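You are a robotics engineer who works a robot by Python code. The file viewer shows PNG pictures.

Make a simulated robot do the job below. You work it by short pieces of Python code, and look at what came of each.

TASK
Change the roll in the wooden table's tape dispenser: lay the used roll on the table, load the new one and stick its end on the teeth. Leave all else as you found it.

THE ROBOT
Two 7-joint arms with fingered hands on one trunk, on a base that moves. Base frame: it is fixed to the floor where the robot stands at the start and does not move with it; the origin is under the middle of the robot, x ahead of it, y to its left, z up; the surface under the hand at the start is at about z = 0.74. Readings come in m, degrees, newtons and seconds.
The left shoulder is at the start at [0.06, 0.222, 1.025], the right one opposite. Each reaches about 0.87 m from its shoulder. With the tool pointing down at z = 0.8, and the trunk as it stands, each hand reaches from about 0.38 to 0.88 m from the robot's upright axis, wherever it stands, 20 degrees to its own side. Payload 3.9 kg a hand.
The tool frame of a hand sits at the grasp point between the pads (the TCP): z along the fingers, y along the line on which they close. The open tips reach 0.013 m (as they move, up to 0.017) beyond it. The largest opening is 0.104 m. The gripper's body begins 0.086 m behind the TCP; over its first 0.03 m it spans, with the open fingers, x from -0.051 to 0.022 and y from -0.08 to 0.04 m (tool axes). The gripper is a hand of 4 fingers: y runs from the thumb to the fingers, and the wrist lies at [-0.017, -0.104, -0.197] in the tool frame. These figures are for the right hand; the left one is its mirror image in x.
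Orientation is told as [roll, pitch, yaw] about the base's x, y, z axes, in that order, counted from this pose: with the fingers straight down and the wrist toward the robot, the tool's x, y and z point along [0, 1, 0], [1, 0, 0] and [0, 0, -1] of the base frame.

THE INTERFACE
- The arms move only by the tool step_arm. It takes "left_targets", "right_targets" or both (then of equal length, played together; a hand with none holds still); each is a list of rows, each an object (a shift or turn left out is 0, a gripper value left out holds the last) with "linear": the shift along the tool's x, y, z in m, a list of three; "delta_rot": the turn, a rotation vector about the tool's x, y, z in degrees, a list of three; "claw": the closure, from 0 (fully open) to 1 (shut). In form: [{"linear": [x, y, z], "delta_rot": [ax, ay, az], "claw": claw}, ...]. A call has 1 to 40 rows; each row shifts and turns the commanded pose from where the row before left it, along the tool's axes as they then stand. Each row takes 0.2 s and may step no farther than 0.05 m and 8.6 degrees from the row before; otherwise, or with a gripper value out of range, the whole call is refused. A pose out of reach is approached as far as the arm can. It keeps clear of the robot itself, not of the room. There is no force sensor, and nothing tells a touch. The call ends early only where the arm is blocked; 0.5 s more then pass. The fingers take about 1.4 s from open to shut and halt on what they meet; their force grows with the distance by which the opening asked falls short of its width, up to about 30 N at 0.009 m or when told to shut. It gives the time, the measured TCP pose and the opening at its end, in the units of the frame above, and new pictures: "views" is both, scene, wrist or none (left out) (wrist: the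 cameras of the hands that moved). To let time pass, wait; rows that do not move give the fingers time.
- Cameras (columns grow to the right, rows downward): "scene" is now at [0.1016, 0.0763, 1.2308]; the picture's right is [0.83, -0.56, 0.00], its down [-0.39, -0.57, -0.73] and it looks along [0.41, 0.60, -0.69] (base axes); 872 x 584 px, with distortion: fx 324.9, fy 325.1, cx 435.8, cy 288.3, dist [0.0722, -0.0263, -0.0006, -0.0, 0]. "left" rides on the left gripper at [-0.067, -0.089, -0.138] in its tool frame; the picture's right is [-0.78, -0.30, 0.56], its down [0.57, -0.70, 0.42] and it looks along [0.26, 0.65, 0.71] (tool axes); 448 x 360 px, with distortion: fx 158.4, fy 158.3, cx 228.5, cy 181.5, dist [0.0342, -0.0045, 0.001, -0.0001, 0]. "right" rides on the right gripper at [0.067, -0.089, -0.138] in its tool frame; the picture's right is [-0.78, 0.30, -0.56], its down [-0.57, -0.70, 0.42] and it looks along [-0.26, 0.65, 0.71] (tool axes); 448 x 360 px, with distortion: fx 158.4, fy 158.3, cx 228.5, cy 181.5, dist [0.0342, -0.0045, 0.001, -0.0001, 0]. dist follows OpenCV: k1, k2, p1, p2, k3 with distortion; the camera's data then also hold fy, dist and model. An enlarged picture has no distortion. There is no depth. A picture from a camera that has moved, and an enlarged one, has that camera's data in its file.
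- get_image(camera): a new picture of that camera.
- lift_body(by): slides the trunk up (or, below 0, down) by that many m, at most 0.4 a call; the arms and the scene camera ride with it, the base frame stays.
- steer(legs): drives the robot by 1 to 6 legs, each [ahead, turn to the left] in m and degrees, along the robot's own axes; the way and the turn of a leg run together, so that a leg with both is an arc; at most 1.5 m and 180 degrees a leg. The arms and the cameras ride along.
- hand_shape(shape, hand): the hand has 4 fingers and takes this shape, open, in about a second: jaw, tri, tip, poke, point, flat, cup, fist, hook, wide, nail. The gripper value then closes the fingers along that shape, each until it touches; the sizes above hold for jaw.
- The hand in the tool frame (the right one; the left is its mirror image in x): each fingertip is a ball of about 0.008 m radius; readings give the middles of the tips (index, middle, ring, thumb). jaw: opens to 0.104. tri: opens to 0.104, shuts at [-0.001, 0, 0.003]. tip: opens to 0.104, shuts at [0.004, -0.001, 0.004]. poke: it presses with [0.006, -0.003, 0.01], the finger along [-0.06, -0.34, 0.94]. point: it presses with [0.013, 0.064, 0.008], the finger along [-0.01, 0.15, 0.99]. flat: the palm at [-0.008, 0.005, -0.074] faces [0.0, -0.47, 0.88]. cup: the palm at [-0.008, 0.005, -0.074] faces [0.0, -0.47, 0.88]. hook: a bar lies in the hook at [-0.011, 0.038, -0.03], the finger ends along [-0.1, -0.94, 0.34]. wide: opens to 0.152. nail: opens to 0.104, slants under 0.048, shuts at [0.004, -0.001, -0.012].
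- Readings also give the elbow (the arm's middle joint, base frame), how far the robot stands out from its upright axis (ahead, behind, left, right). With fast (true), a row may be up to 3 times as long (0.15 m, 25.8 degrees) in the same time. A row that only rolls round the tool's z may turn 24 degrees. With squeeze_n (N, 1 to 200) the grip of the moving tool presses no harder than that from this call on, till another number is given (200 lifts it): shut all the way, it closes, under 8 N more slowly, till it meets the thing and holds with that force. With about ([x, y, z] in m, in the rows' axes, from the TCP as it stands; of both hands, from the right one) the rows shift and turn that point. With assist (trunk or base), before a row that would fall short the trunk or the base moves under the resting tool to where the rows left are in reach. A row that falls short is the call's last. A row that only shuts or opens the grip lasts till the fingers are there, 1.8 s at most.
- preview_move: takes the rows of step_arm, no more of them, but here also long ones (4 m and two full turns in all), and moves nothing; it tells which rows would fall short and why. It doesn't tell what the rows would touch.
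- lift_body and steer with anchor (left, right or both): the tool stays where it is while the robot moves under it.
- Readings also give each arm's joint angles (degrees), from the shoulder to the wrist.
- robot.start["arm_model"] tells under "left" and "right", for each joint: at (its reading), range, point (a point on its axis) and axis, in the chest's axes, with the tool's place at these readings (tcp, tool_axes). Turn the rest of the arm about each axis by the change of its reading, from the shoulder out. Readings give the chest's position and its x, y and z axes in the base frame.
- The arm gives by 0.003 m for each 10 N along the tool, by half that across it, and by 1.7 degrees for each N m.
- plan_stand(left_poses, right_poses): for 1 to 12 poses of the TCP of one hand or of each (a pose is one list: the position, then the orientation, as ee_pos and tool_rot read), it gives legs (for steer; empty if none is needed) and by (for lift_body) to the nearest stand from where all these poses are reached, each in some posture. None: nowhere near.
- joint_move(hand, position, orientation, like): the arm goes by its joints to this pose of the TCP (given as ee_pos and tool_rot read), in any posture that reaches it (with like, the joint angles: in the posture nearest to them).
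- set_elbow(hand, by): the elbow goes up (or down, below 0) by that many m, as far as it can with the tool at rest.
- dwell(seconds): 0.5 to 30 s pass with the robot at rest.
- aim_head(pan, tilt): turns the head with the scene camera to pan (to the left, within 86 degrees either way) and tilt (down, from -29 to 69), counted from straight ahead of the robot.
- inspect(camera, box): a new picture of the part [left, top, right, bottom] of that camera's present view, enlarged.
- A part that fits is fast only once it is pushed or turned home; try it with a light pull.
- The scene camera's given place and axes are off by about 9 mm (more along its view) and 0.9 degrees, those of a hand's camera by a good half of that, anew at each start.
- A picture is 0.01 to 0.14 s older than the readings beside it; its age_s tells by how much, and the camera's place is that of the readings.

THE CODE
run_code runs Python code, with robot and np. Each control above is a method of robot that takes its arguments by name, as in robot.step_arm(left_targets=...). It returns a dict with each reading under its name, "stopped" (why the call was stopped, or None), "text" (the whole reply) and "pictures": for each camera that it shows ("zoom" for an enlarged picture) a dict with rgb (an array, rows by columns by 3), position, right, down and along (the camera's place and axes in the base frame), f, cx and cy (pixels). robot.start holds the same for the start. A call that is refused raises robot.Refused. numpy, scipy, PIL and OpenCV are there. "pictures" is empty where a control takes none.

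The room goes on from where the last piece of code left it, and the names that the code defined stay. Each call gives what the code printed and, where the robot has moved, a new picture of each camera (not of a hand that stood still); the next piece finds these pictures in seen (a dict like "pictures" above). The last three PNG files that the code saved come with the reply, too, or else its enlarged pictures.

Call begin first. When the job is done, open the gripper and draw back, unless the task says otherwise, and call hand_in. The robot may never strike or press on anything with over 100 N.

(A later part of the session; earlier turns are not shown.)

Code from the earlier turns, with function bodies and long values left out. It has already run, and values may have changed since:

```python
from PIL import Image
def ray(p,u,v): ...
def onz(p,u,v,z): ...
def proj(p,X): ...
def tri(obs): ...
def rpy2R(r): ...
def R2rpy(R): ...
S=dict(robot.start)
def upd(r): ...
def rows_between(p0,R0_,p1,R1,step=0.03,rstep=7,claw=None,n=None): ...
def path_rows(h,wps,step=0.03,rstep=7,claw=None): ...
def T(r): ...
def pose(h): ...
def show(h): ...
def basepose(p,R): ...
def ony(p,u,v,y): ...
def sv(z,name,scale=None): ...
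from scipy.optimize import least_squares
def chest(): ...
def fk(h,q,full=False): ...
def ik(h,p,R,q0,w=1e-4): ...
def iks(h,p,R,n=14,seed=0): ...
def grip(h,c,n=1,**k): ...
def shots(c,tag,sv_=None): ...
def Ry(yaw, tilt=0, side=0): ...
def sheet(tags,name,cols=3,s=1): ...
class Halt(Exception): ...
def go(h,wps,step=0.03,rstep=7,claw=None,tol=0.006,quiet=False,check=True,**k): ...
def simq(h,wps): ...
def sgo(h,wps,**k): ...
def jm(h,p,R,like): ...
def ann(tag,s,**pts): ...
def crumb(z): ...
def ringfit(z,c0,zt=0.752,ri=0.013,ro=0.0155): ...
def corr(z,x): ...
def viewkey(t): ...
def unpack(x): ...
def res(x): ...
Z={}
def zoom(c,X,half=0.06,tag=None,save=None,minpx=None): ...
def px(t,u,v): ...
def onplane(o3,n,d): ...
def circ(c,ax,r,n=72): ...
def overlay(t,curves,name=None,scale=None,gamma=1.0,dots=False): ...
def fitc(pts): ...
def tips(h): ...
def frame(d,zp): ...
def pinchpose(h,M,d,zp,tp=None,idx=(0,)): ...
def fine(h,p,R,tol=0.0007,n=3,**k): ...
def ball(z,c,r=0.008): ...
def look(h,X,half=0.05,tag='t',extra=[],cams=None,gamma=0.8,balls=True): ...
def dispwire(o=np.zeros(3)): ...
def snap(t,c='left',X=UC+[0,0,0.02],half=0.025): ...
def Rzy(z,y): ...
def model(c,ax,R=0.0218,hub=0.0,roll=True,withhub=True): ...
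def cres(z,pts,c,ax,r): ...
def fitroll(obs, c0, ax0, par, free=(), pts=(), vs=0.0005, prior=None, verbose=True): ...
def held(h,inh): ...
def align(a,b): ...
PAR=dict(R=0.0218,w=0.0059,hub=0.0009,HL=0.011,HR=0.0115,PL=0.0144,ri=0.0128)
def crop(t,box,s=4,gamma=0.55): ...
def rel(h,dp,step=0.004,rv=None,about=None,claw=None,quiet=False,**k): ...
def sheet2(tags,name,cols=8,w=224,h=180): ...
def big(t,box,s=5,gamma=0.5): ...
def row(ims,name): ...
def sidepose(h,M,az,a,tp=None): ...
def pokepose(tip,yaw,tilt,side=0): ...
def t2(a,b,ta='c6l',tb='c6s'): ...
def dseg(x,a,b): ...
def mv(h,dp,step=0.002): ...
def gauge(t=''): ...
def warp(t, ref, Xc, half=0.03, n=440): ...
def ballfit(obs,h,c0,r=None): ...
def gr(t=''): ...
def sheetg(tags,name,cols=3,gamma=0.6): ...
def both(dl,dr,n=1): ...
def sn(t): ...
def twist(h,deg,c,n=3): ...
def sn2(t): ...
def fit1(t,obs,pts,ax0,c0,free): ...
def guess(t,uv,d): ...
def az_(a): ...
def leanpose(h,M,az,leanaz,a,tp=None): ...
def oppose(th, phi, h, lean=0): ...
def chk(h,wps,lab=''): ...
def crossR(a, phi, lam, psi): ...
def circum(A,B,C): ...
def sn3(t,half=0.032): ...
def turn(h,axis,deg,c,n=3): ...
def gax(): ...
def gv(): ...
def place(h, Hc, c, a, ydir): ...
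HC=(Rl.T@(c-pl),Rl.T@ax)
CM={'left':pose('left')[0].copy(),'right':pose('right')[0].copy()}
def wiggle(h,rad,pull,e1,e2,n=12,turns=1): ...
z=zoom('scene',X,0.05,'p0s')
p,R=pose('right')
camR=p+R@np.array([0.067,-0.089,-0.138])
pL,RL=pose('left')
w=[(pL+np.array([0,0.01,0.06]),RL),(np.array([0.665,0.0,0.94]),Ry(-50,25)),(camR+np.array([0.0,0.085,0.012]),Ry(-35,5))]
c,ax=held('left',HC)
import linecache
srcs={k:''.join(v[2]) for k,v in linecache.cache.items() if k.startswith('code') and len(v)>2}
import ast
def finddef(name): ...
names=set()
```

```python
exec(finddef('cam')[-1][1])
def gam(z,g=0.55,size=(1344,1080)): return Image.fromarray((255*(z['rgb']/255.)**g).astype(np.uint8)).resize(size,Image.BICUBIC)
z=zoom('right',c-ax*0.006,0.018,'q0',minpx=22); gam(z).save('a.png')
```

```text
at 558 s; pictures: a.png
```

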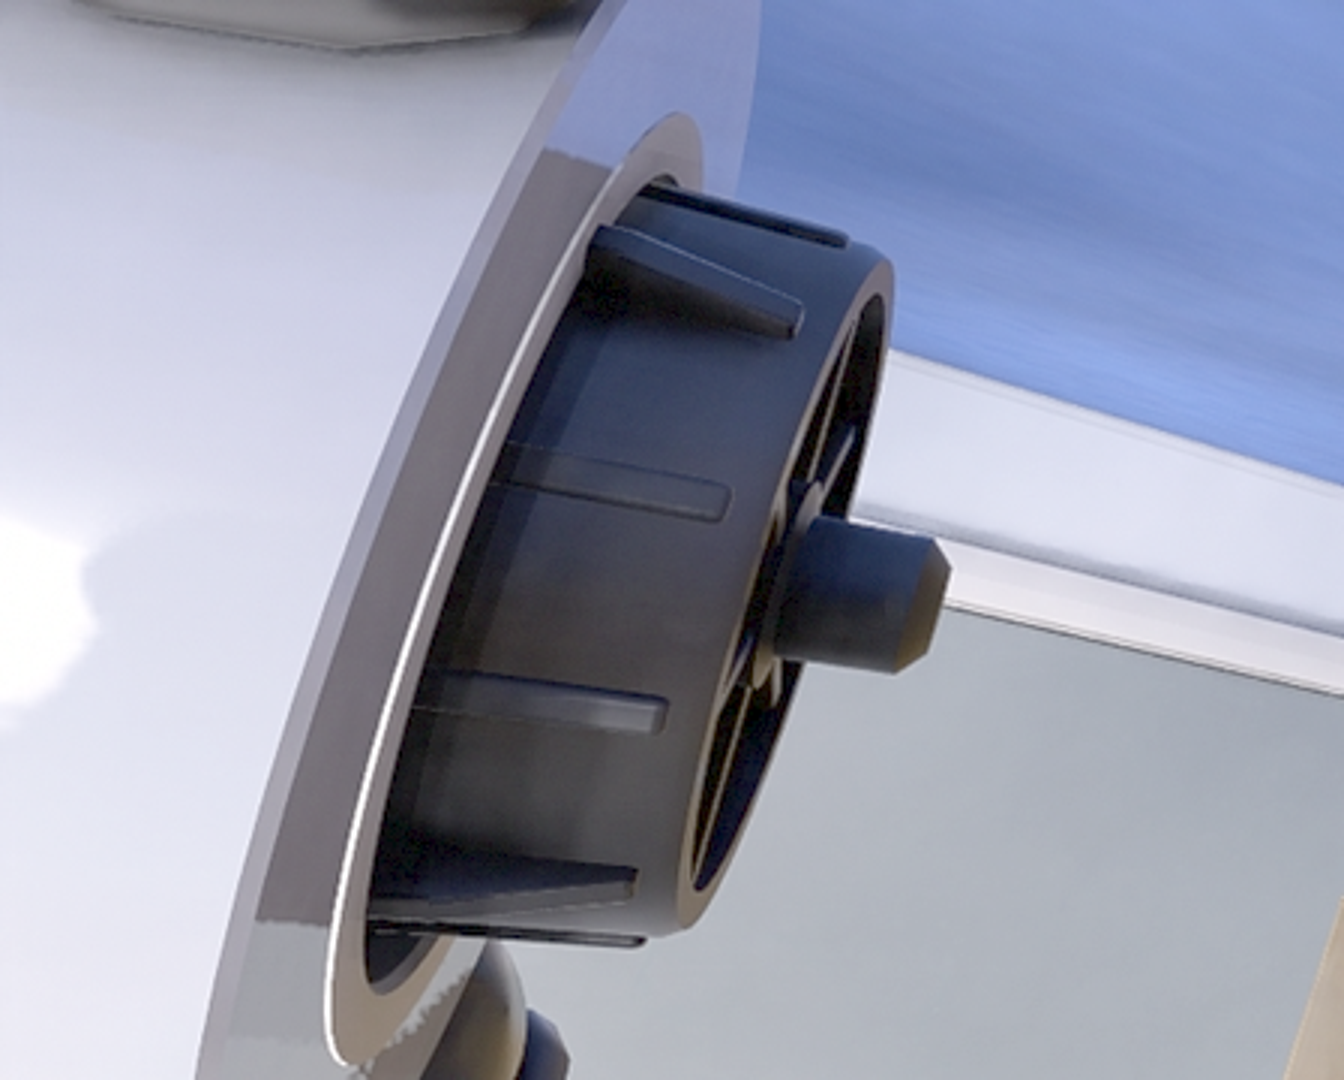

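```python
k=2/3
P3=lambda L:[(x*k,y*k) for x,y in L]
obs=[('q0','-w','ri',P3([(665,178),(640,195),(600,232),(545,345),(490,485),(440,620),(400,750),(372,880),(365,950),(378,993),(410,985),(440,945)])),
('q0','hub-HL','HR',P3([(885,262),(895,290),(858,285),(820,360),(768,510),(715,680),(683,830),(678,900),(690,930),(745,830),(800,665),(868,450)]))]
cc,aa,pp=fitroll(obs,c,ax,PAR,free=('hub',),pts=[('q0','hub-PL',(935*k,610*k))],vs=0.0001)
overlay('q0',model(cc,aa,0.0222,pp['hub']),'a.png',gamma=0.55)
```

```text
c [ 0.6776 -0.085   0.943 ] ax [-0.0504  0.084   0.9952] {'hub': np.float64(0.04)} rms 3.08 sd [0.17 0.73 0.12 0.16 0.14 0.07] {'q0': array([-0., -0., -0.])}
at 558 s; pictures: a.png
```

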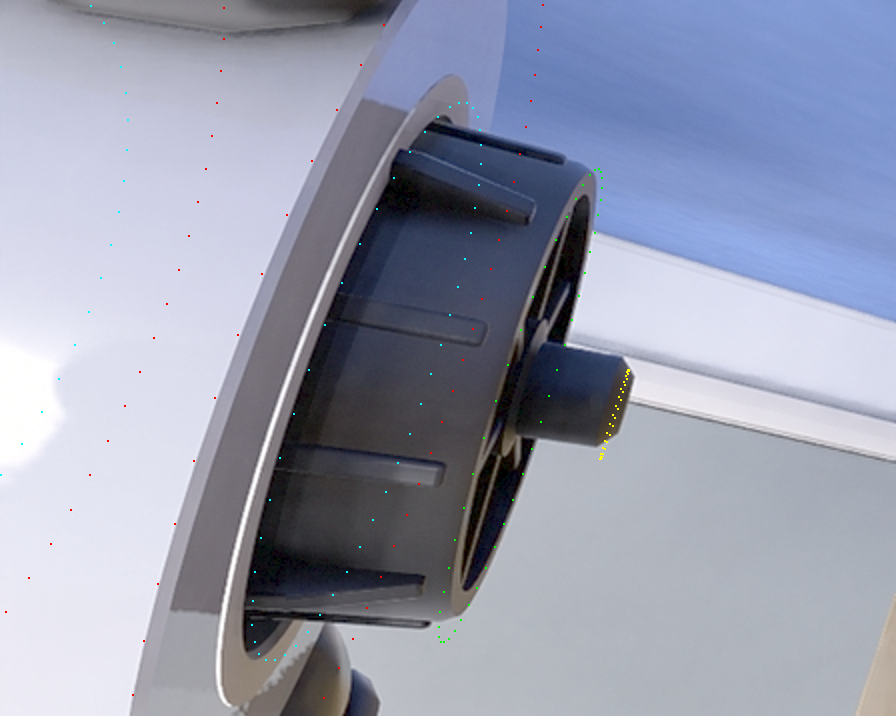

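```python
best=None
for h0 in(-0.003,-0.0015):
  for tl_ in (-0.1,0.1):
    P_=dict(PAR); P_['hub']=h0
    cc,aa,pp=fitroll(obs,c,ax+np.array([0,tl_,0]),P_,free=('hub','HR','PL'),pts=[('q0','hub-PL',(935*k,610*k))],vs=0.0001)
overlay('q0',[(circ(cc-pp['w']*aa,aa,0.0128,120),(0,255,255)),(circ(cc-pp['w']*aa,aa,0.0222,200),(255,0,0)),(circ(cc+(pp['hub']-pp['HL'])*aa,aa,pp['HR'],120),(0,255,0))],'a.png',gamma=0.55)
```

```text
c [ 0.6786 -0.1403  0.94  ] ax [-0.0734 -0.0632  0.9953] {'hub': np.float64(3.66), 'HR': np.float64(3.09), 'PL': np.float64(12.03)} rms 3.97 sd [0.18 7.98 0.61 0.19 0.25 0.65 1.39 0.43] {'q0': array([ 0., -0., -0.])}
c [ 0.6771 -0.083   0.9432] ax [-0.0551  0.0787  0.9954] {'hub': np.float64(-0.22), 'HR': np.float64(12.18), 'PL': np.float64(14.88)} rms 3.04 sd [0.14 0.52 0.12 0.16 0.18 0.08 0.27 0.08] {'q0': array([-0., -0., -0.])}
c [ 0.6787 -0.1486  0.9394] ax [-0.0711 -0.0674  0.9952] {'hub': np.float64(4.34), 'HR': np.float64(1.71), 'PL': np.float64(11.59)} rms 2.31 sd [0.1  0.22 0.1  0.07 0.05 0.02 0.04 0.01] {'q0': array([ 0., -0., -0.])}
c [ 0.6771 -0.083   0.9432] ax [-0.0551  0.0787  0.9954] {'hub': np.float64(-0.22), 'HR': np.float64(12.18), 'PL': np.float64(14.88)} rms 3.04 sd [0.14 0.52 0.12 0.16 0.18 0.08 0.27 0.08] {'q0': array([-0., -0., -0.])}
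at 558 s; pictures: a.png
```

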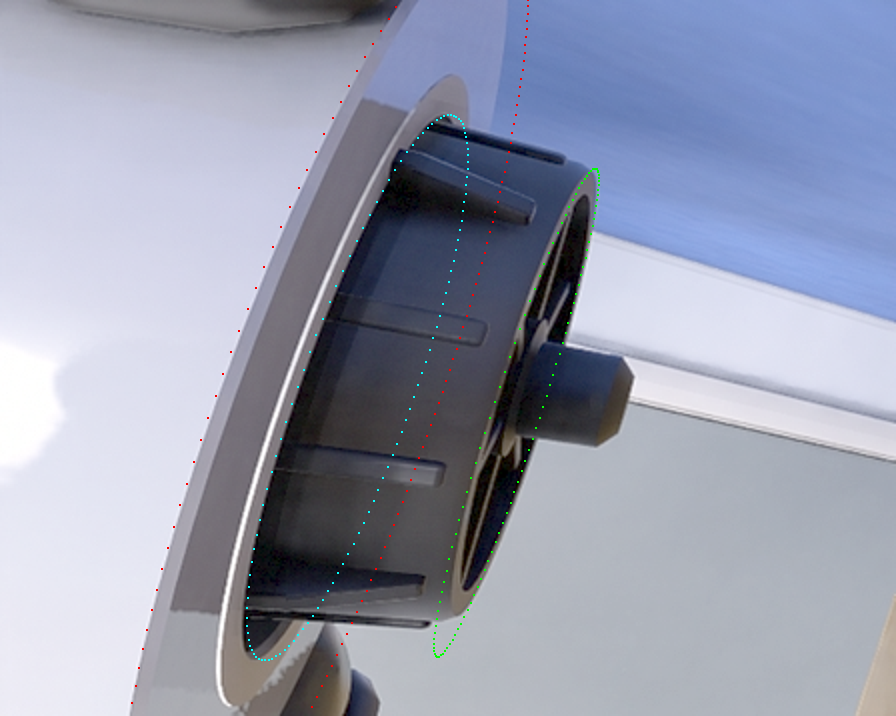

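```python
def cres2(z,P_,cc,aa,r):
    uv=(proj(z,circ(cc,aa,r,720))+0.5)*2-0.5
    return [np.min(np.linalg.norm(uv-np.array(q),axis=1)) for q in P_]
def f(x):
    cc=c+x[:3]*1e-3; aa=ax+np.array([x[3],x[4],0])*0.02; aa/=np.linalg.norm(aa)
    ce=cc-aa*x[5]*1e-3+np.array([x[7],0,0])*1e-3
    return np.array(cres2(Z['q0'],obs[0][3],cc,aa,0.0127)+cres2(Z['q0'],obs[1][3],ce,aa,x[6]*1e-3)+[x[7]*2])
s=least_squares(f,[0,-5,-6,-1,0.5,5.5,10.4,0.01],diff_step=None,x_scale=1.0,jac='3-point'); print(s.x,np.sqrt(np.mean(s.fun**2)))
x=s.x; cc=c+x[:3]*1e-3; aa=ax+np.array([x[3],x[4],0])*0.02; aa/=np.linalg.norm(aa); ce=cc-aa*x[5]*1e-3+np.array([x[7],0,0])*1e-3
overlay('q0',[(circ(cc,aa,0.0127,120),(0,255,255)),(circ(cc,aa,0.0222,200),(255,0,0)),(circ(ce,aa,x[6]*1e-3,120),(0,255,0)),(circ(ce-aa*0.0034,aa,0.0023,40),(255,255,0))],'a.png',gamma=0.55)
```

```text
[-0.5279 -7.7634 -6.7696 -1.3661  0.7069  5.2745 11.6271  0.9612] 4.136684834128958
at 558 s; pictures: a.png
```

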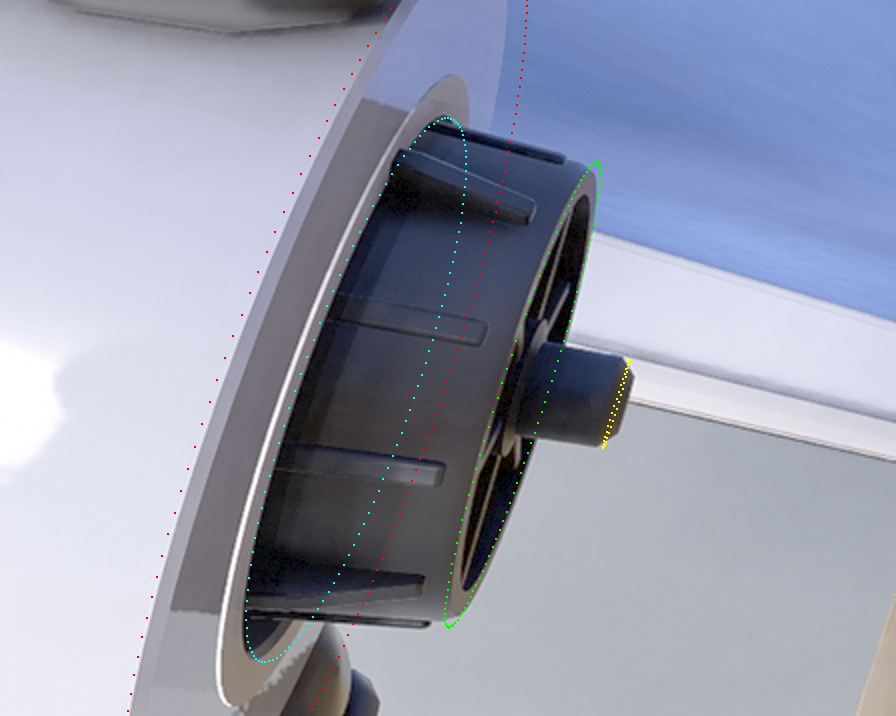

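```python
Pp=np.array([0.645,0.085,0.0])
p1,R1=place('left',HC,Pp+[0,0,0.775],np.array([0,0,1.]),az_(-40))
print(p1,R2rpy(R1))
w=[(np.array([0.665,0.03,0.94]),Ry(-40,5)),(np.array([0.645,0.085,0.88]),R1),(p1,R1)]
chk('left',w)
```

```text
[0.6442 0.0845 0.7791] [  2.3518  -1.5925 -40.    ]
 left [ 26.  33. -51. 117.  23. -68.  26.] err 0.0 elb [0.36 0.43 0.9 ] maxflex 125.0 min|q6| 68.0
at 558 s; pictures: none, as the robot has not moved
```

```python
go('left',w,step=0.02); fine('left',p1,R1)
p,R=pose('right'); go('right',[(np.array([0.635,-0.015,0.815]),R)],step=0.02)
c,ax=held('left',HC); X=np.array([0.645,0.085,0.762]); print(c,ax)
tg=[];tl=[]; sn3('t0',0.036)
overlay('t0r',model(c,ax,0.0222,-0.0004),'a.png',gamma=0.6); overlay('t0l',model(c,ax,0.0222,-0.0004),'b.png',gamma=0.6)
```

```text
left pos [0.6445 0.0832 0.7765] rpy [  2.4  -1.5 -40.2] gap 0.0337 q [26.0, 33.5, -51.4, 116.6, 23.1, -67.8, 26.6] elbow [0.3572 0.4332 0.9044] t 561.4
left pos [0.6469 0.0841 0.7797] rpy [  2.6  -1.8 -40.1] gap 0.0337 q [26.0, 33.5, -51.2, 116.8, 22.9, -67.7, 26.7] elbow [0.3585 0.432  0.9087] t 563.7
right pos [ 0.6369 -0.0153  0.8168] rpy [77.  25.3 18.3] gap 0.0509 q [31.5, 67.7, -50.5, 103.6, 135.4, -37.1, 24.4] elbow [ 0.3445 -0.3896  1.0333] t 564.8
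[0.6474 0.0845 0.7755] [-0.0042 -0.0021  1.    ]
at 565 s; pictures: scene, right, left, a.png, b.png
```

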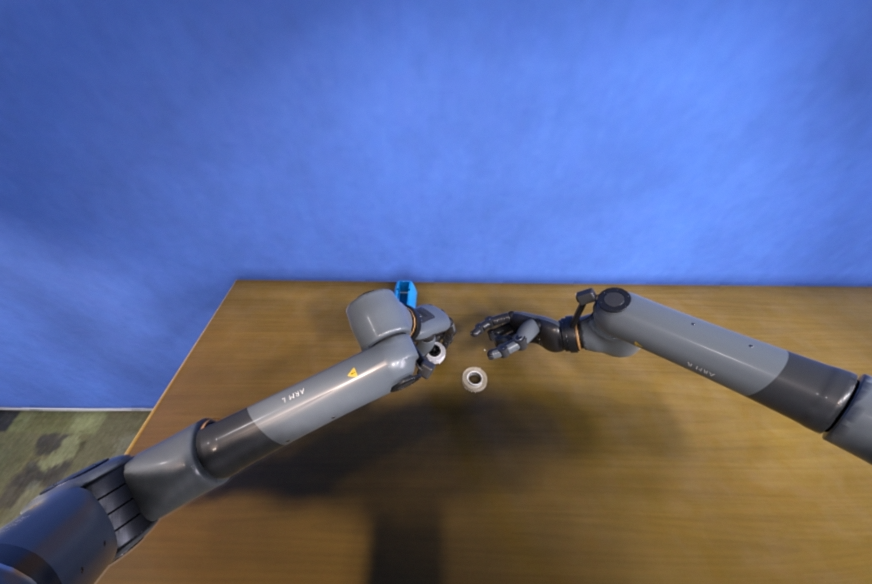

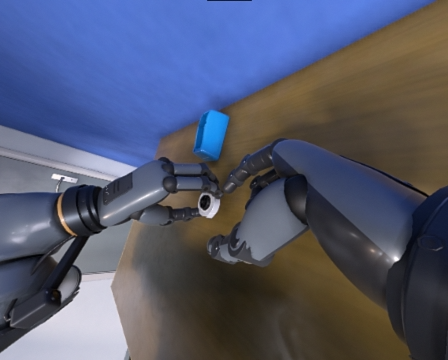

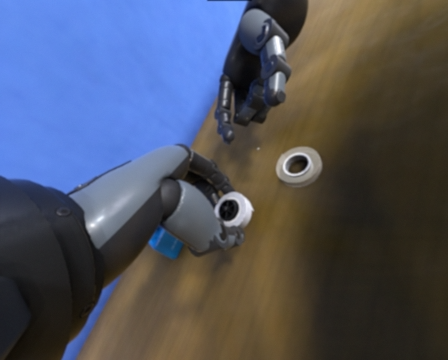

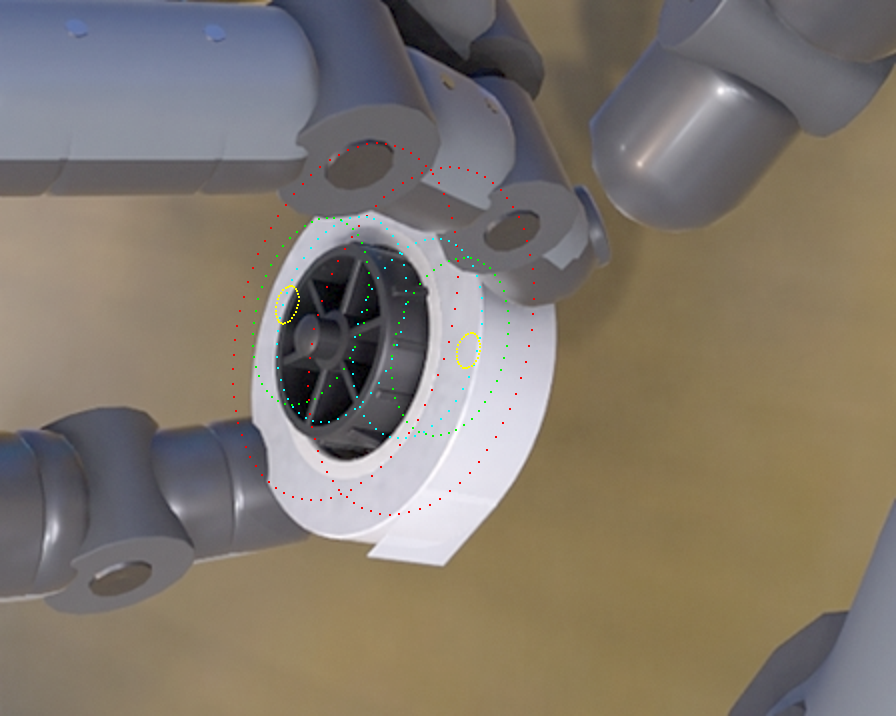

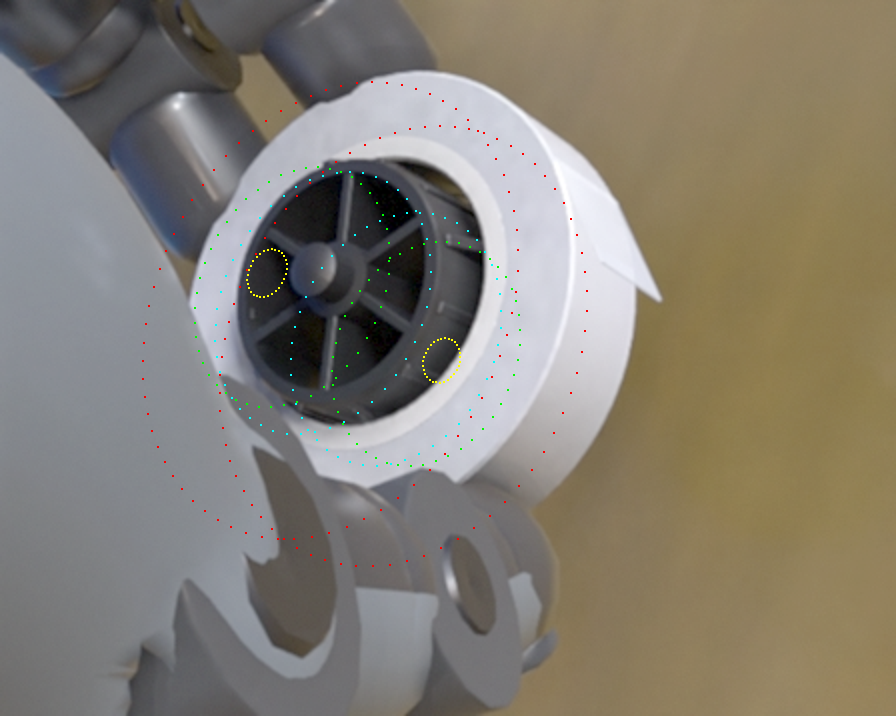

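```python
obs=[('t0r','w','R',[(252,395),(262,335),(285,265),(313,217),(483,300),(475,380),(445,460),(400,520),(350,538),(300,520),(270,480)]),
('t0r','-w','R',[(556,330),(545,410),(520,470),(490,510)]),
('t0r','w','ri',[(345,462),(385,445),(415,400),(430,330),(425,280),(400,248)]),
('t0r','hub+HL','HR',[(278,370),(290,310),(320,260),(355,243),(385,275),(392,320),(375,385),(345,425),(315,440),(288,420)]),
('t0l','w','R',[(190,300),(215,220),(260,150),(320,103),(410,70),(480,80),(540,130),(570,210),(572,280),(550,370),(505,445),(465,480)]),
('t0l','-w','R',[(635,300),(620,380),(585,455),(545,500)]),
('t0l','w','ri',[(390,157),(440,168),(478,215),(485,270),(465,340),(420,395),(350,422)]),
('t0l','hub+HL','HR',[(238,300),(255,230),(300,180),(355,160),(410,180),(437,240),(425,310),(380,370),(320,395),(265,370)])]
P_=dict(PAR); P_['hub']=-0.0005
cc,aa,pp=fitroll(obs,c+[-0.004,-0.003,-0.001],ax,P_,free=('hub','HR','PL'),pts=[('t0r','hub+PL',(308,340)),('t0l','hub+PL',(312,270))])
p,R=pose('left'); print(R.T@(cc-p),R.T@aa); print([np.round(R.T@(t-p),4) for t in tips('left')])
overlay('t0r',model(cc,aa,0.0222,pp['hub']),'a.png',gamma=0.6); overlay('t0l',model(cc,aa,0.0222,pp['hub']),'b.png',gamma=0.6)
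```

```text
c [0.6441 0.081  0.7742] ax [-0.0327 -0.0073  0.9994] {'hub': np.float64(-0.17), 'HR': np.float64(11.29), 'PL': np.float64(14.44)} rms 1.75 sd [0.41 0.6  0.46 0.2  0.22 0.1  0.06 0.22] {'t0l': array([-0.3,  0.8,  0.1]), 't0r': array([ 0.3, -0.8, -0.1])}
[-0.0042 -0.0002  0.0052] [ 0.0187  0.0094 -0.9998]
[array([-0.009 ,  0.0272,  0.0041]), array([0.0117, 0.0243, 0.0025]), array([ 0.0303, -0.0042, -0.0643]), array([-0.0005, -0.0264,  0.0042])]
at 565 s; pictures: a.png, b.png
```

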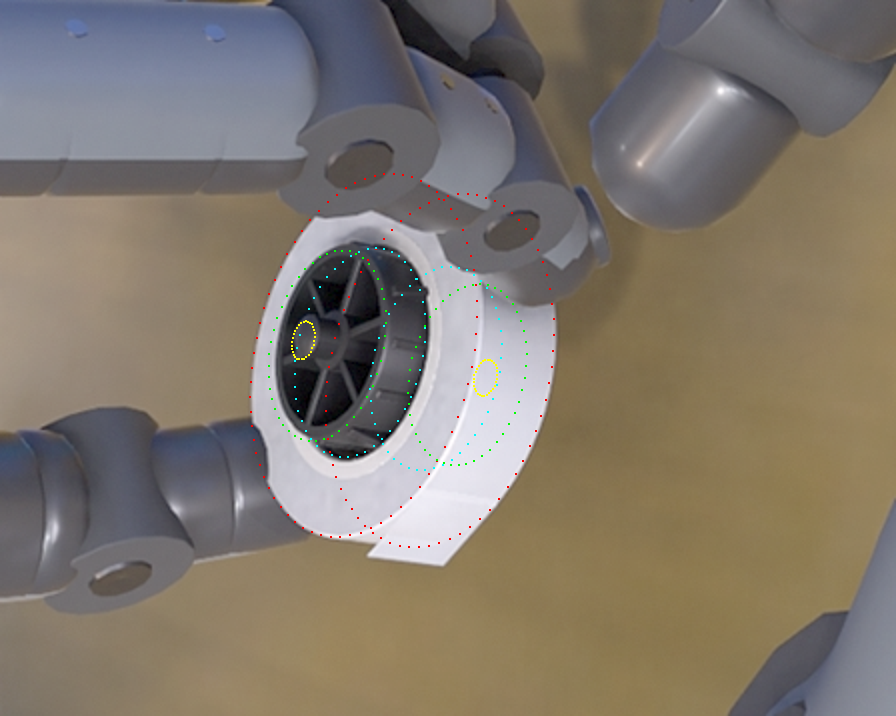

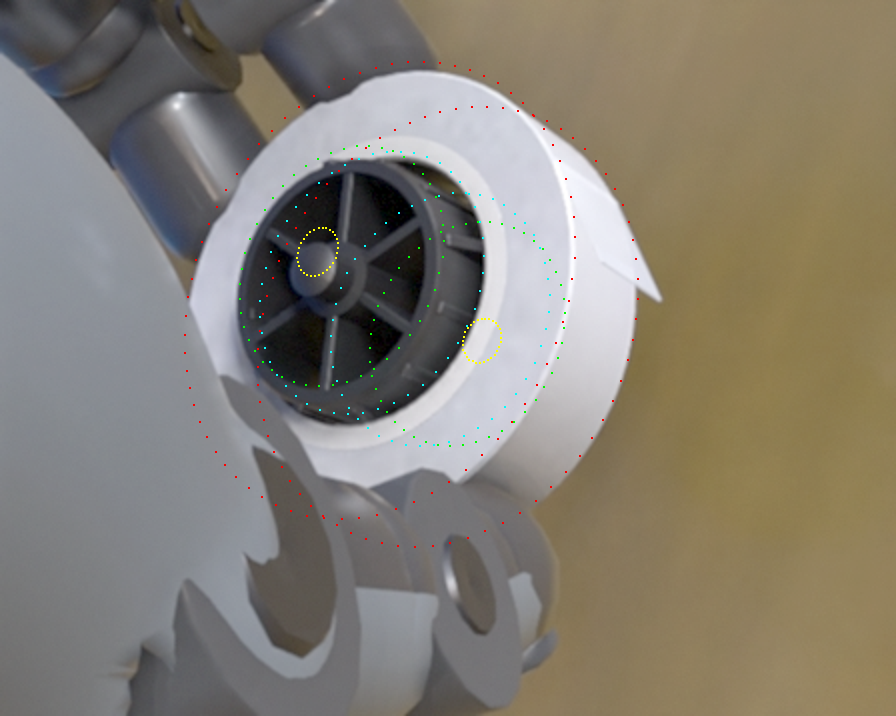

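```python
HC=(R.T@(cc-p),R.T@aa)
rel('left',[0,0,-0.016],step=0.004)
robot.dwell(seconds=0.5); upd(robot.get_image(camera='left'))
CM['left']=pose('left')[0].copy(); CM['right']=pose('right')[0].copy()
def gl(t=''):
    g=(CM['left']-pose('left')[0])*1e3; print(t,'give',np.round(g,1),'z %.4f'%pose('left')[0][2],'gap',S['left_finger_gap'],'tips z',tips('left')[[0,1,3],2].round(4))
X=np.array([0.644,0.081,0.756]); tg=[];tl=[]
for i in range(5):
    mv('left',[0,0,-0.0015]); gl(i)
sn3('t1')
sheetg(tg+tl,'a.png',cols=2)
```

```text
left pos [0.6445 0.0832 0.7626] rpy [  2.6  -1.7 -40.1] gap 0.0336 q [24.9, 33.0, -52.2, 115.0, 21.3, -65.6, 26.6] elbow [0.3535 0.429  0.9012] t 566.1
0 give [-0.3 -0.1 -0.4] z 0.7615 gap 0.0336 tips z [0.7578 0.7603 0.7577]
1 give [ 0.2 -0.1 -0.5] z 0.7601 gap 0.0336 tips z [0.7564 0.7589 0.7561]
2 give [-0.1  0.  -1.6] z 0.7597 gap 0.0342 tips z [0.7559 0.7585 0.7557]
3 give [-0.2 -1.2 -2.4] z 0.7590 gap 0.0342 tips z [0.7552 0.7578 0.755 ]
4 give [-0.3 -1.3 -3.6] z 0.7587 gap 0.0342 tips z [0.7551 0.7576 0.7555]
at 570 s; pictures: scene, left, a.png
```

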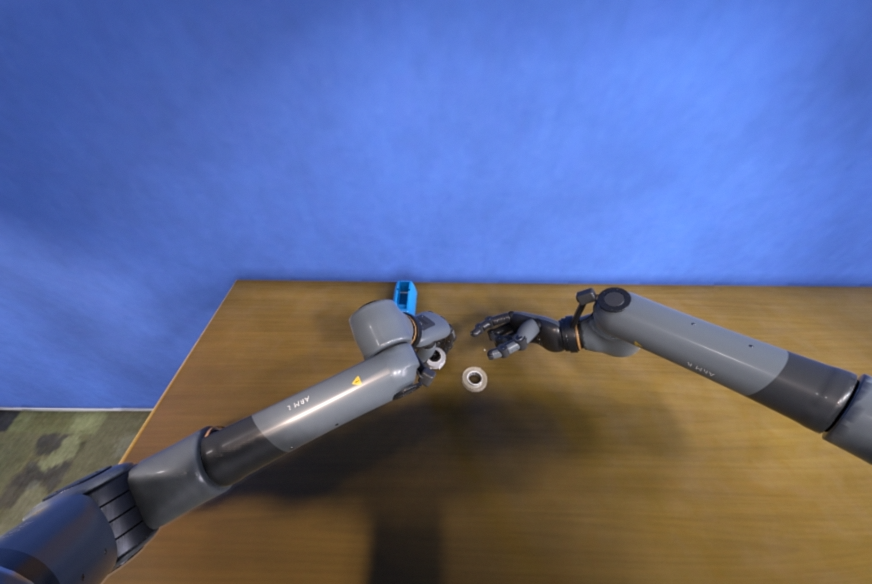

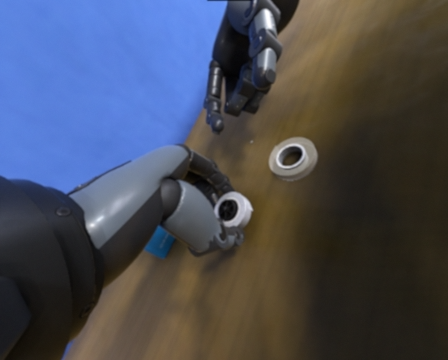

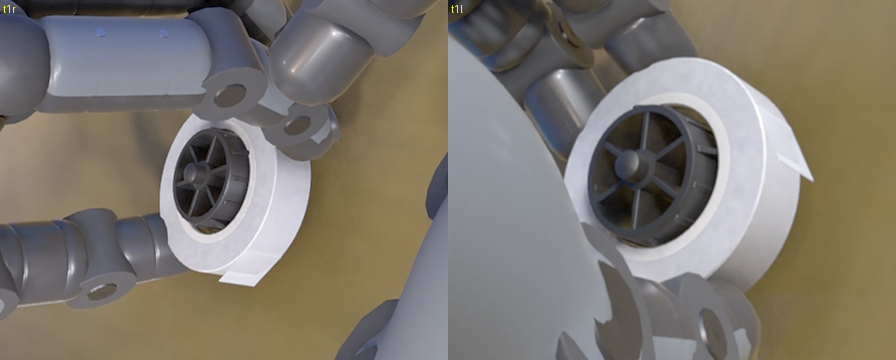

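```python
eu=np.array([1.,0,0]); ev=np.array([0,1.,0]); ez=np.array([0,0,1.])
wiggle('left',0.0015,-ez*0.0015,eu,ev); gl('w1'); sn3('t2')
wiggle('left',0.0020,-ez*0.0015,eu,ev); gl('w2'); sn3('t3')
sheetg(tg+tl,'a.png',cols=3)
```

```text
w1 give [-1.   1.4 -5.1] z 0.7587 gap 0.0337 tips z [0.7545 0.7557 0.755 ]
w2 give [-0.9 -0.2 -6.1] z 0.7582 gap 0.0335 tips z [0.7541 0.7553 0.7543]
at 577 s; pictures: scene, a.png
```

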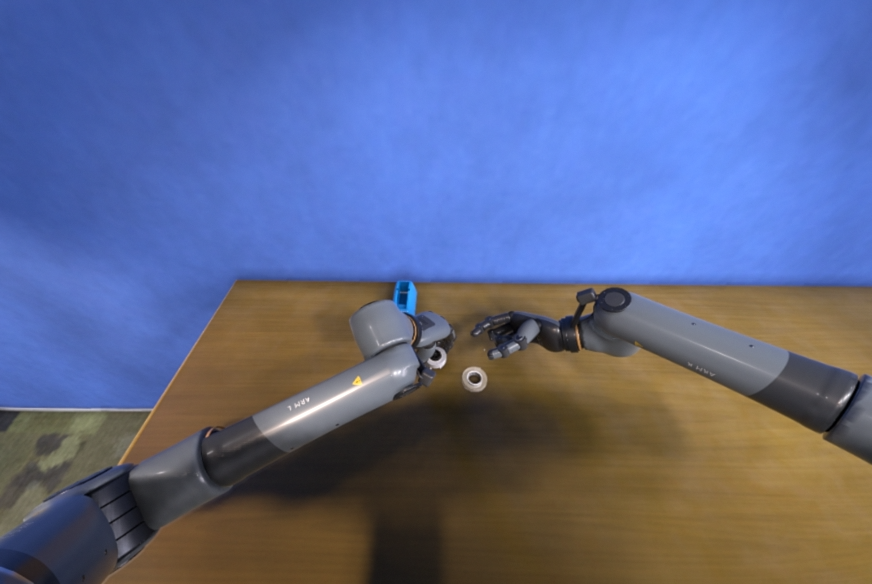

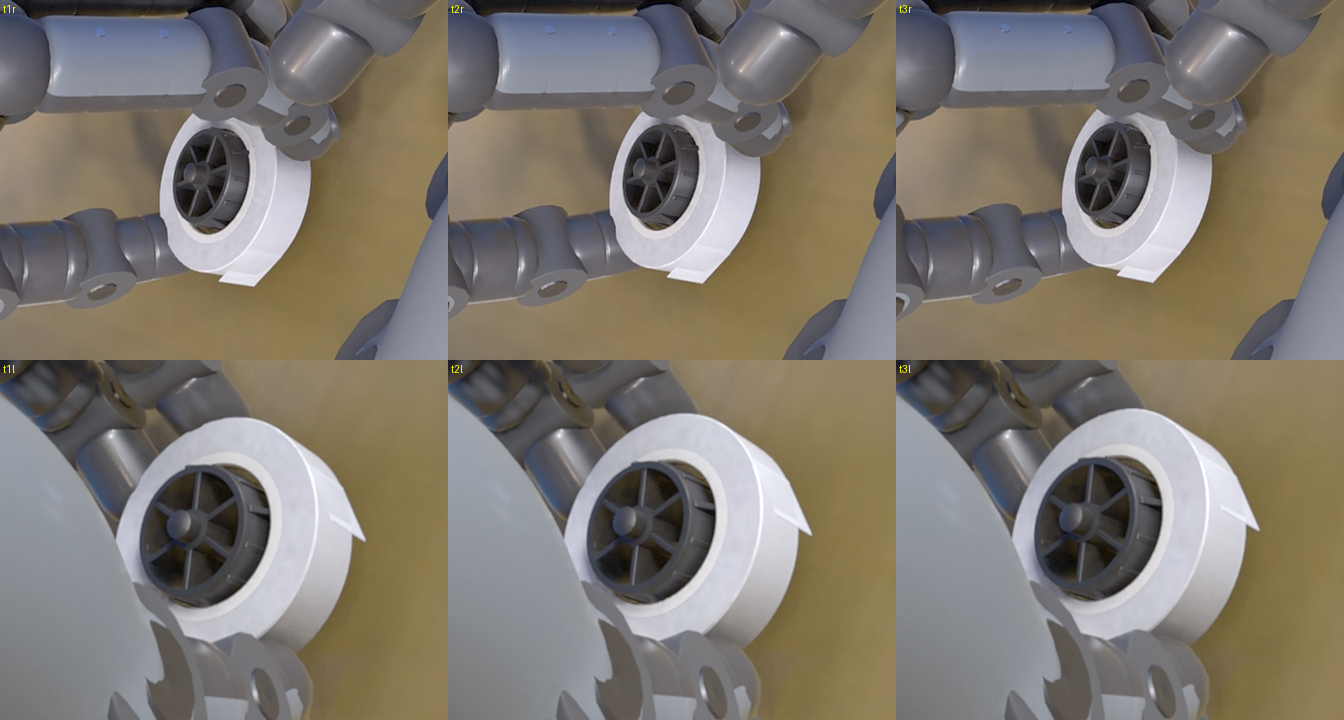

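```python
tg=[];tl=[]
wiggle('left',0.003,-ez*0.0015,eu,ev); gl('w3'); sn3('t4')
wiggle('left',0.003,-ez*0.0015,eu,ev); gl('w4'); sn3('t5')
sheetg(['t3r']+tg+['t3l']+tl,'a.png',cols=3)
```

```text
w3 give [-0.4  0.1 -5.8] z 0.7564 gap 0.0336 tips z [0.7523 0.7535 0.7525]
w4 give [-0.6  0.1 -2.7] z 0.7518 gap 0.0002 tips z [0.7467 0.7501 0.7501]
at 584 s; pictures: scene, left, a.png
```

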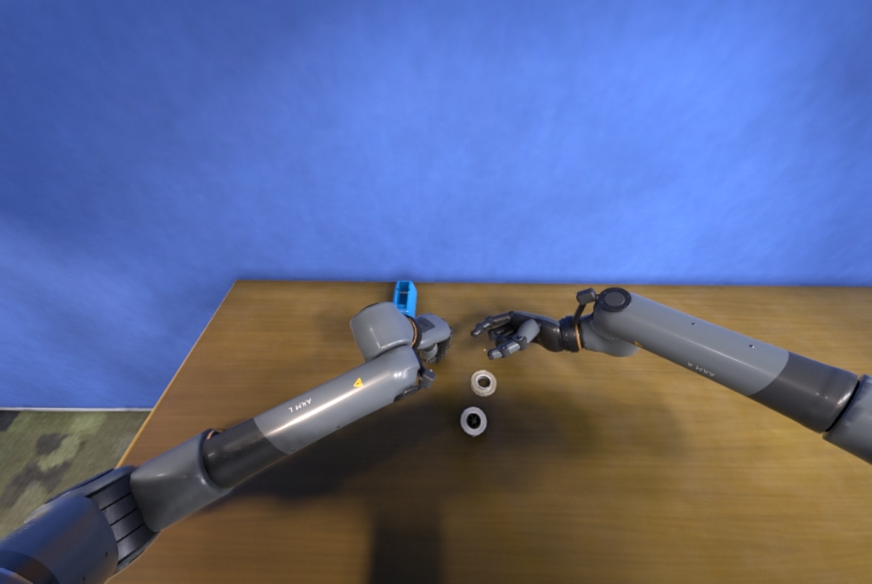

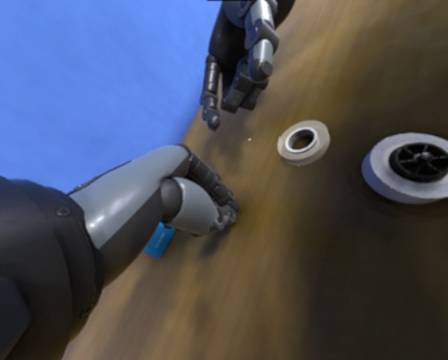

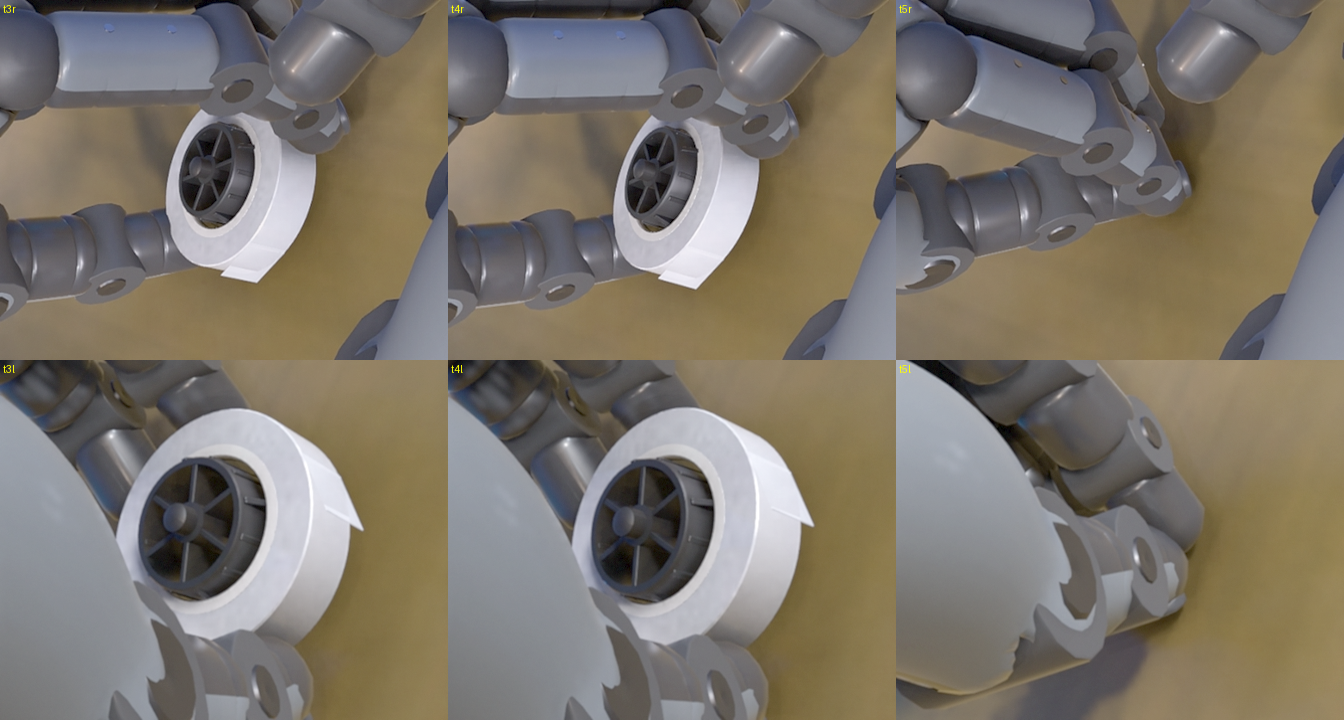

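```python
rel('left',[0,0,0.06],step=0.01); grip('left',0.3,1,squeeze_n=20)
rel('right',[0,-0.03,0.03],step=0.02)
z=zoom('scene',[0.56,0.0,0.745],0.075,'s1'); gam(z,0.7,(872,584)).save('a.png')
z=zoom('left',[0.53,0.0,0.75],0.04,'s1l'); gam(z,0.7,(896,720)).save('b.png')
```

```text
left pos [0.6441 0.0838 0.8084] rpy [  2.6  -1.7 -39.9] gap 0.0002 q [28.1, 34.0, -49.6, 120.0, 25.2, -71.9, 27.5] elbow [0.3639 0.4359 0.9113] t 585.7
right pos [ 0.6354 -0.0461  0.8444] rpy [77.1 25.4 18.3] gap 0.0509 q [31.0, 73.6, -47.6, 105.2, 140.6, -40.4, 23.0] elbow [ 0.3327 -0.3987  1.057 ] t 588.0
at 588 s; pictures: scene, right, left, a.png, b.png
```

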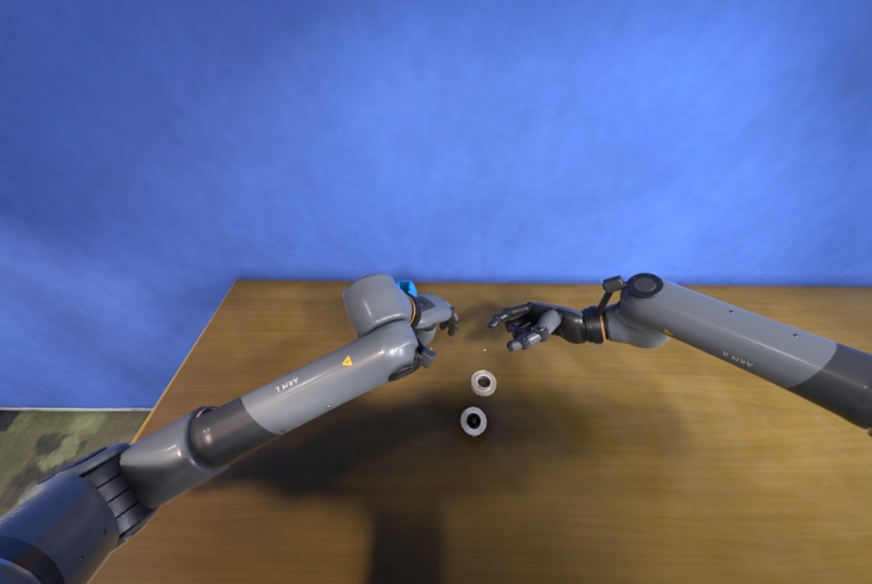

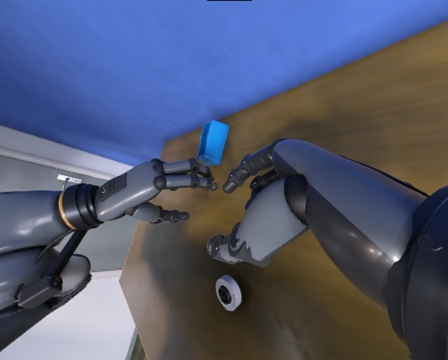

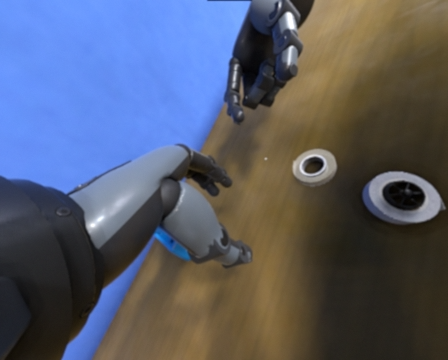

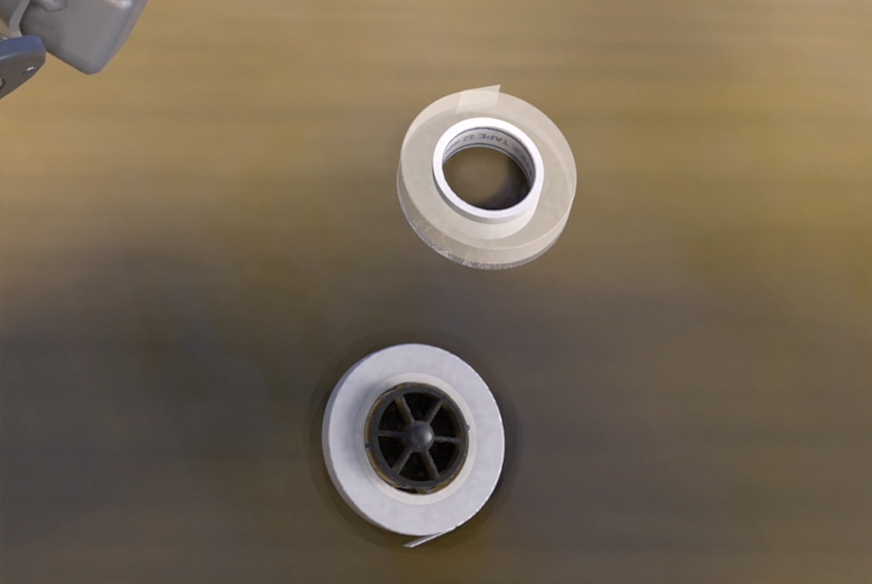

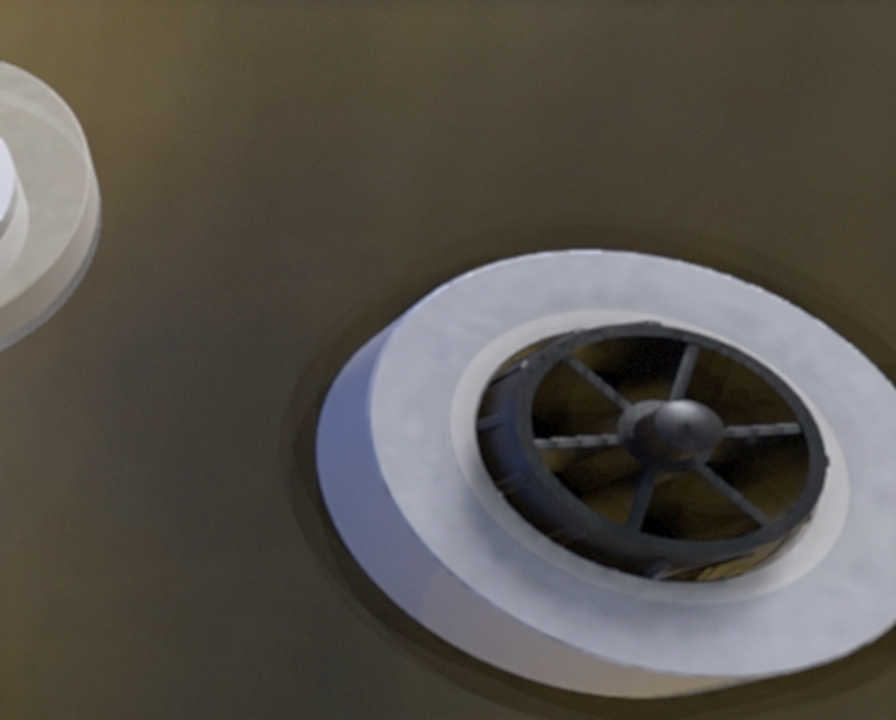

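```python
z=zoom('scene',[0.52,0.005,0.75],0.035,'s2'); gam(z,0.7,(872,584)).save('a.png')
print(onz(px('s1',417,437),0.765) if False else '')
z=zoom('right',[0.52,0.005,0.75],0.04,'s2r'); gam(z,0.7,(896,720)).save('b.png')
z=zoom('left',[0.52,0.005,0.75],0.04,'s2l'); gam(z,0.7,(896,720)).save('c.png')
```

```text
at 588 s; pictures: a.png, b.png, c.png
```

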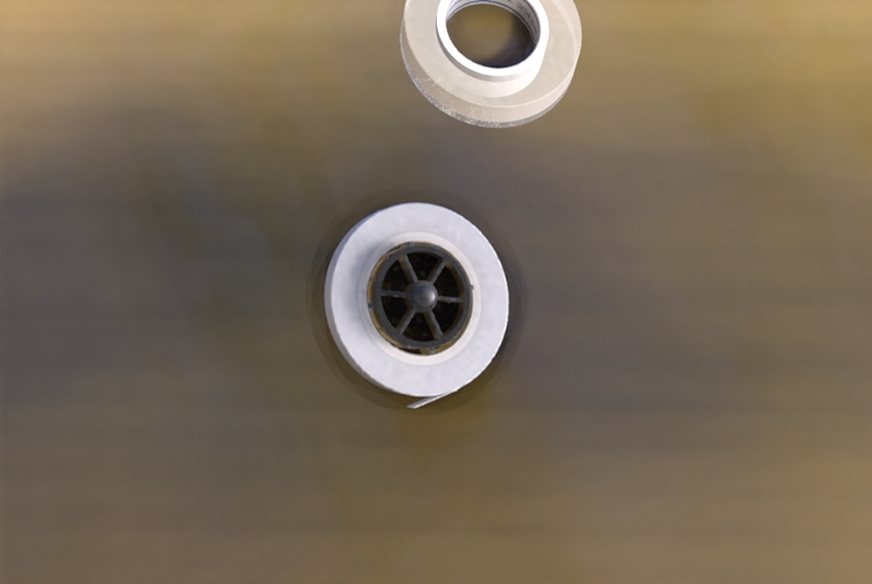

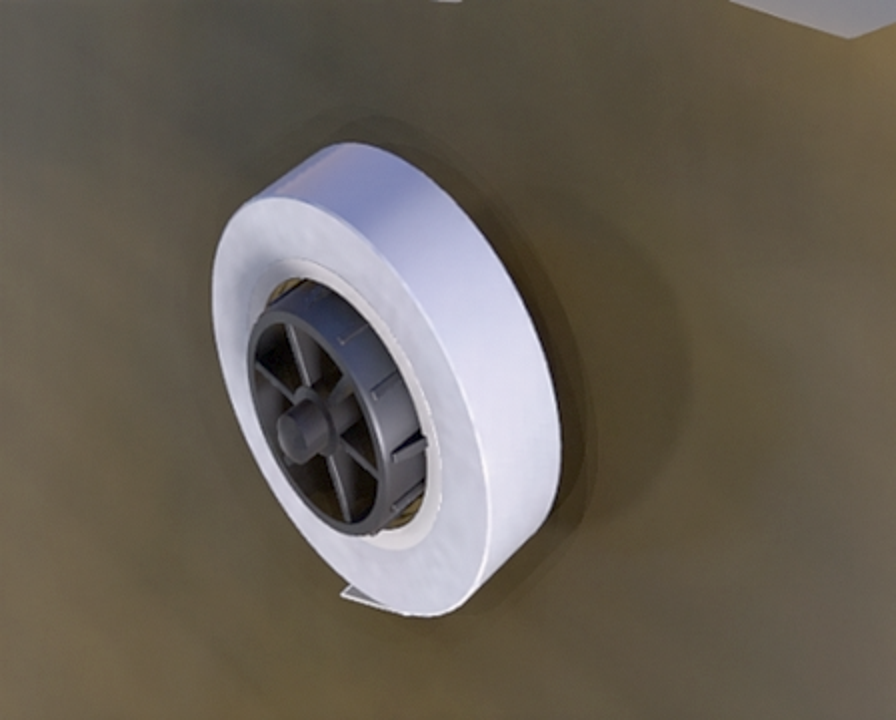

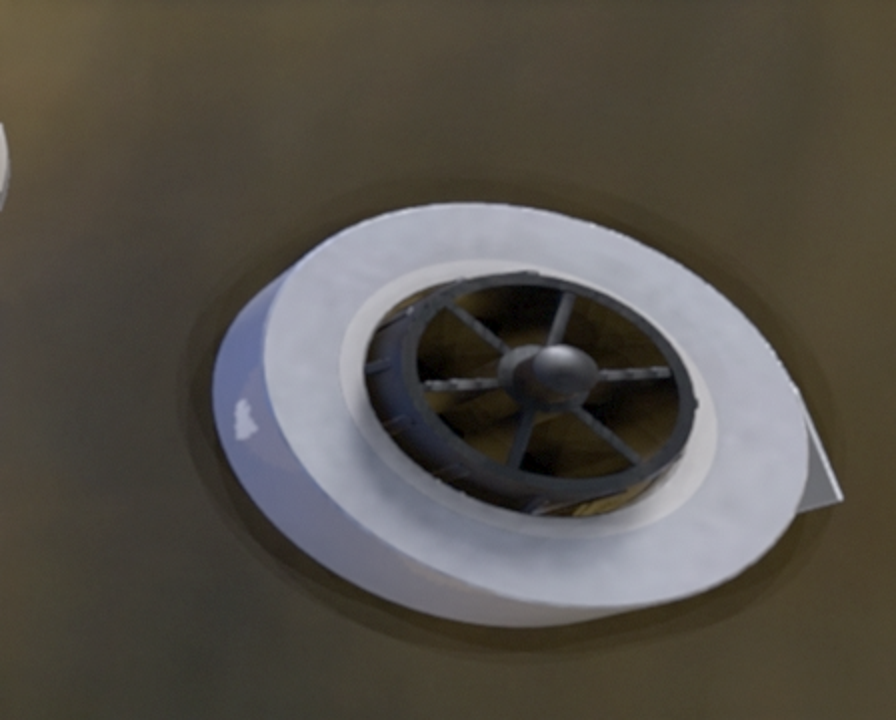

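```python
obs=[('s2r','w','R',[(213,290),(222,235),(270,196),(330,212),(400,280),(455,370),(485,460),(488,550),(465,603),(425,616),(330,555),(270,470),(230,380)]),
('s2r','-w','R',[(350,142),(420,168),(490,245),(540,345),(561,440),(550,510)]),
('s2r','hub+HL','HR',[(247,365),(255,325),(285,308),(330,335),(370,395),(388,460),(380,520),(355,535),(310,510),(265,440)]),
('s2l','w','R',[(264,345),(285,275),(350,225),(470,202),(600,225),(720,295),(795,390),(807,470),(770,550),(690,595),(580,606),(450,575),(340,505),(280,420)]),
('s2l','-w','R',[(213,390),(235,470),(320,555),(420,608),(520,626)]),
('s2l','hub+HL','HR',[(403,350),(430,300),(520,273),(610,290),(680,355),(695,420),(660,475),(580,498),(480,475),(420,415)]),
('s2','w','R',[(325,290),(345,235),(415,203),(480,230),(509,300),(490,365),(430,397),(360,372)])]
X0,e=tri([px('s2r',297,435),px('s2l',565,370),px('s2',425,294)]); print(X0,e)
P_=dict(PAR); P_['hub']=0.0
cc,aa,pp=fitroll(obs,X0-0.0144*np.array([-0.3,-0.15,0.93]),[-0.3,-0.15,0.93],P_,free=('hub',),pts=[('s2r','hub+PL',(297,435)),('s2l','hub+PL',(565,370)),('s2','hub+PL',(425,294))])
print(np.degrees(np.arccos(aa[2])),'pin bottom',cc+(pp['hub']-0.0144)*aa,'rim low',cc[2]-0.006*aa[2]-0.0222*np.hypot(aa[0],aa[1]))
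overlay('s2r',model(cc,aa,0.0222,pp['hub']),'a.png',gamma=0.6); overlay('s2l',model(cc,aa,0.0222,pp['hub']),'b.png',gamma=0.6)
print('new roll',onz(*px('s1',488,168),0.752))
```

```text
[0.5132 0.0112 0.7672] [0.000613319473274787, 0.0005868118407196948, 0.0007897858321598664]
c [0.5178 0.0118 0.755 ] ax [-0.3724 -0.0445  0.927 ] {'hub': np.float64(-1.06)} rms 1.84 sd [0.33 0.35 0.46 0.19 0.2  0.1 ] {'s2': array([0.4, 0.3, 0.4]), 's2l': array([-0.2,  0.3, -0.6]), 's2r': array([-0.2, -0.6,  0.2])}
22.029714142672912 pin bottom [0.5235 0.0124 0.7407] rim low 0.7411134392744807
new roll [ 0.5949 -0.0154  0.752 ]
at 588 s; pictures: a.png, b.png
```

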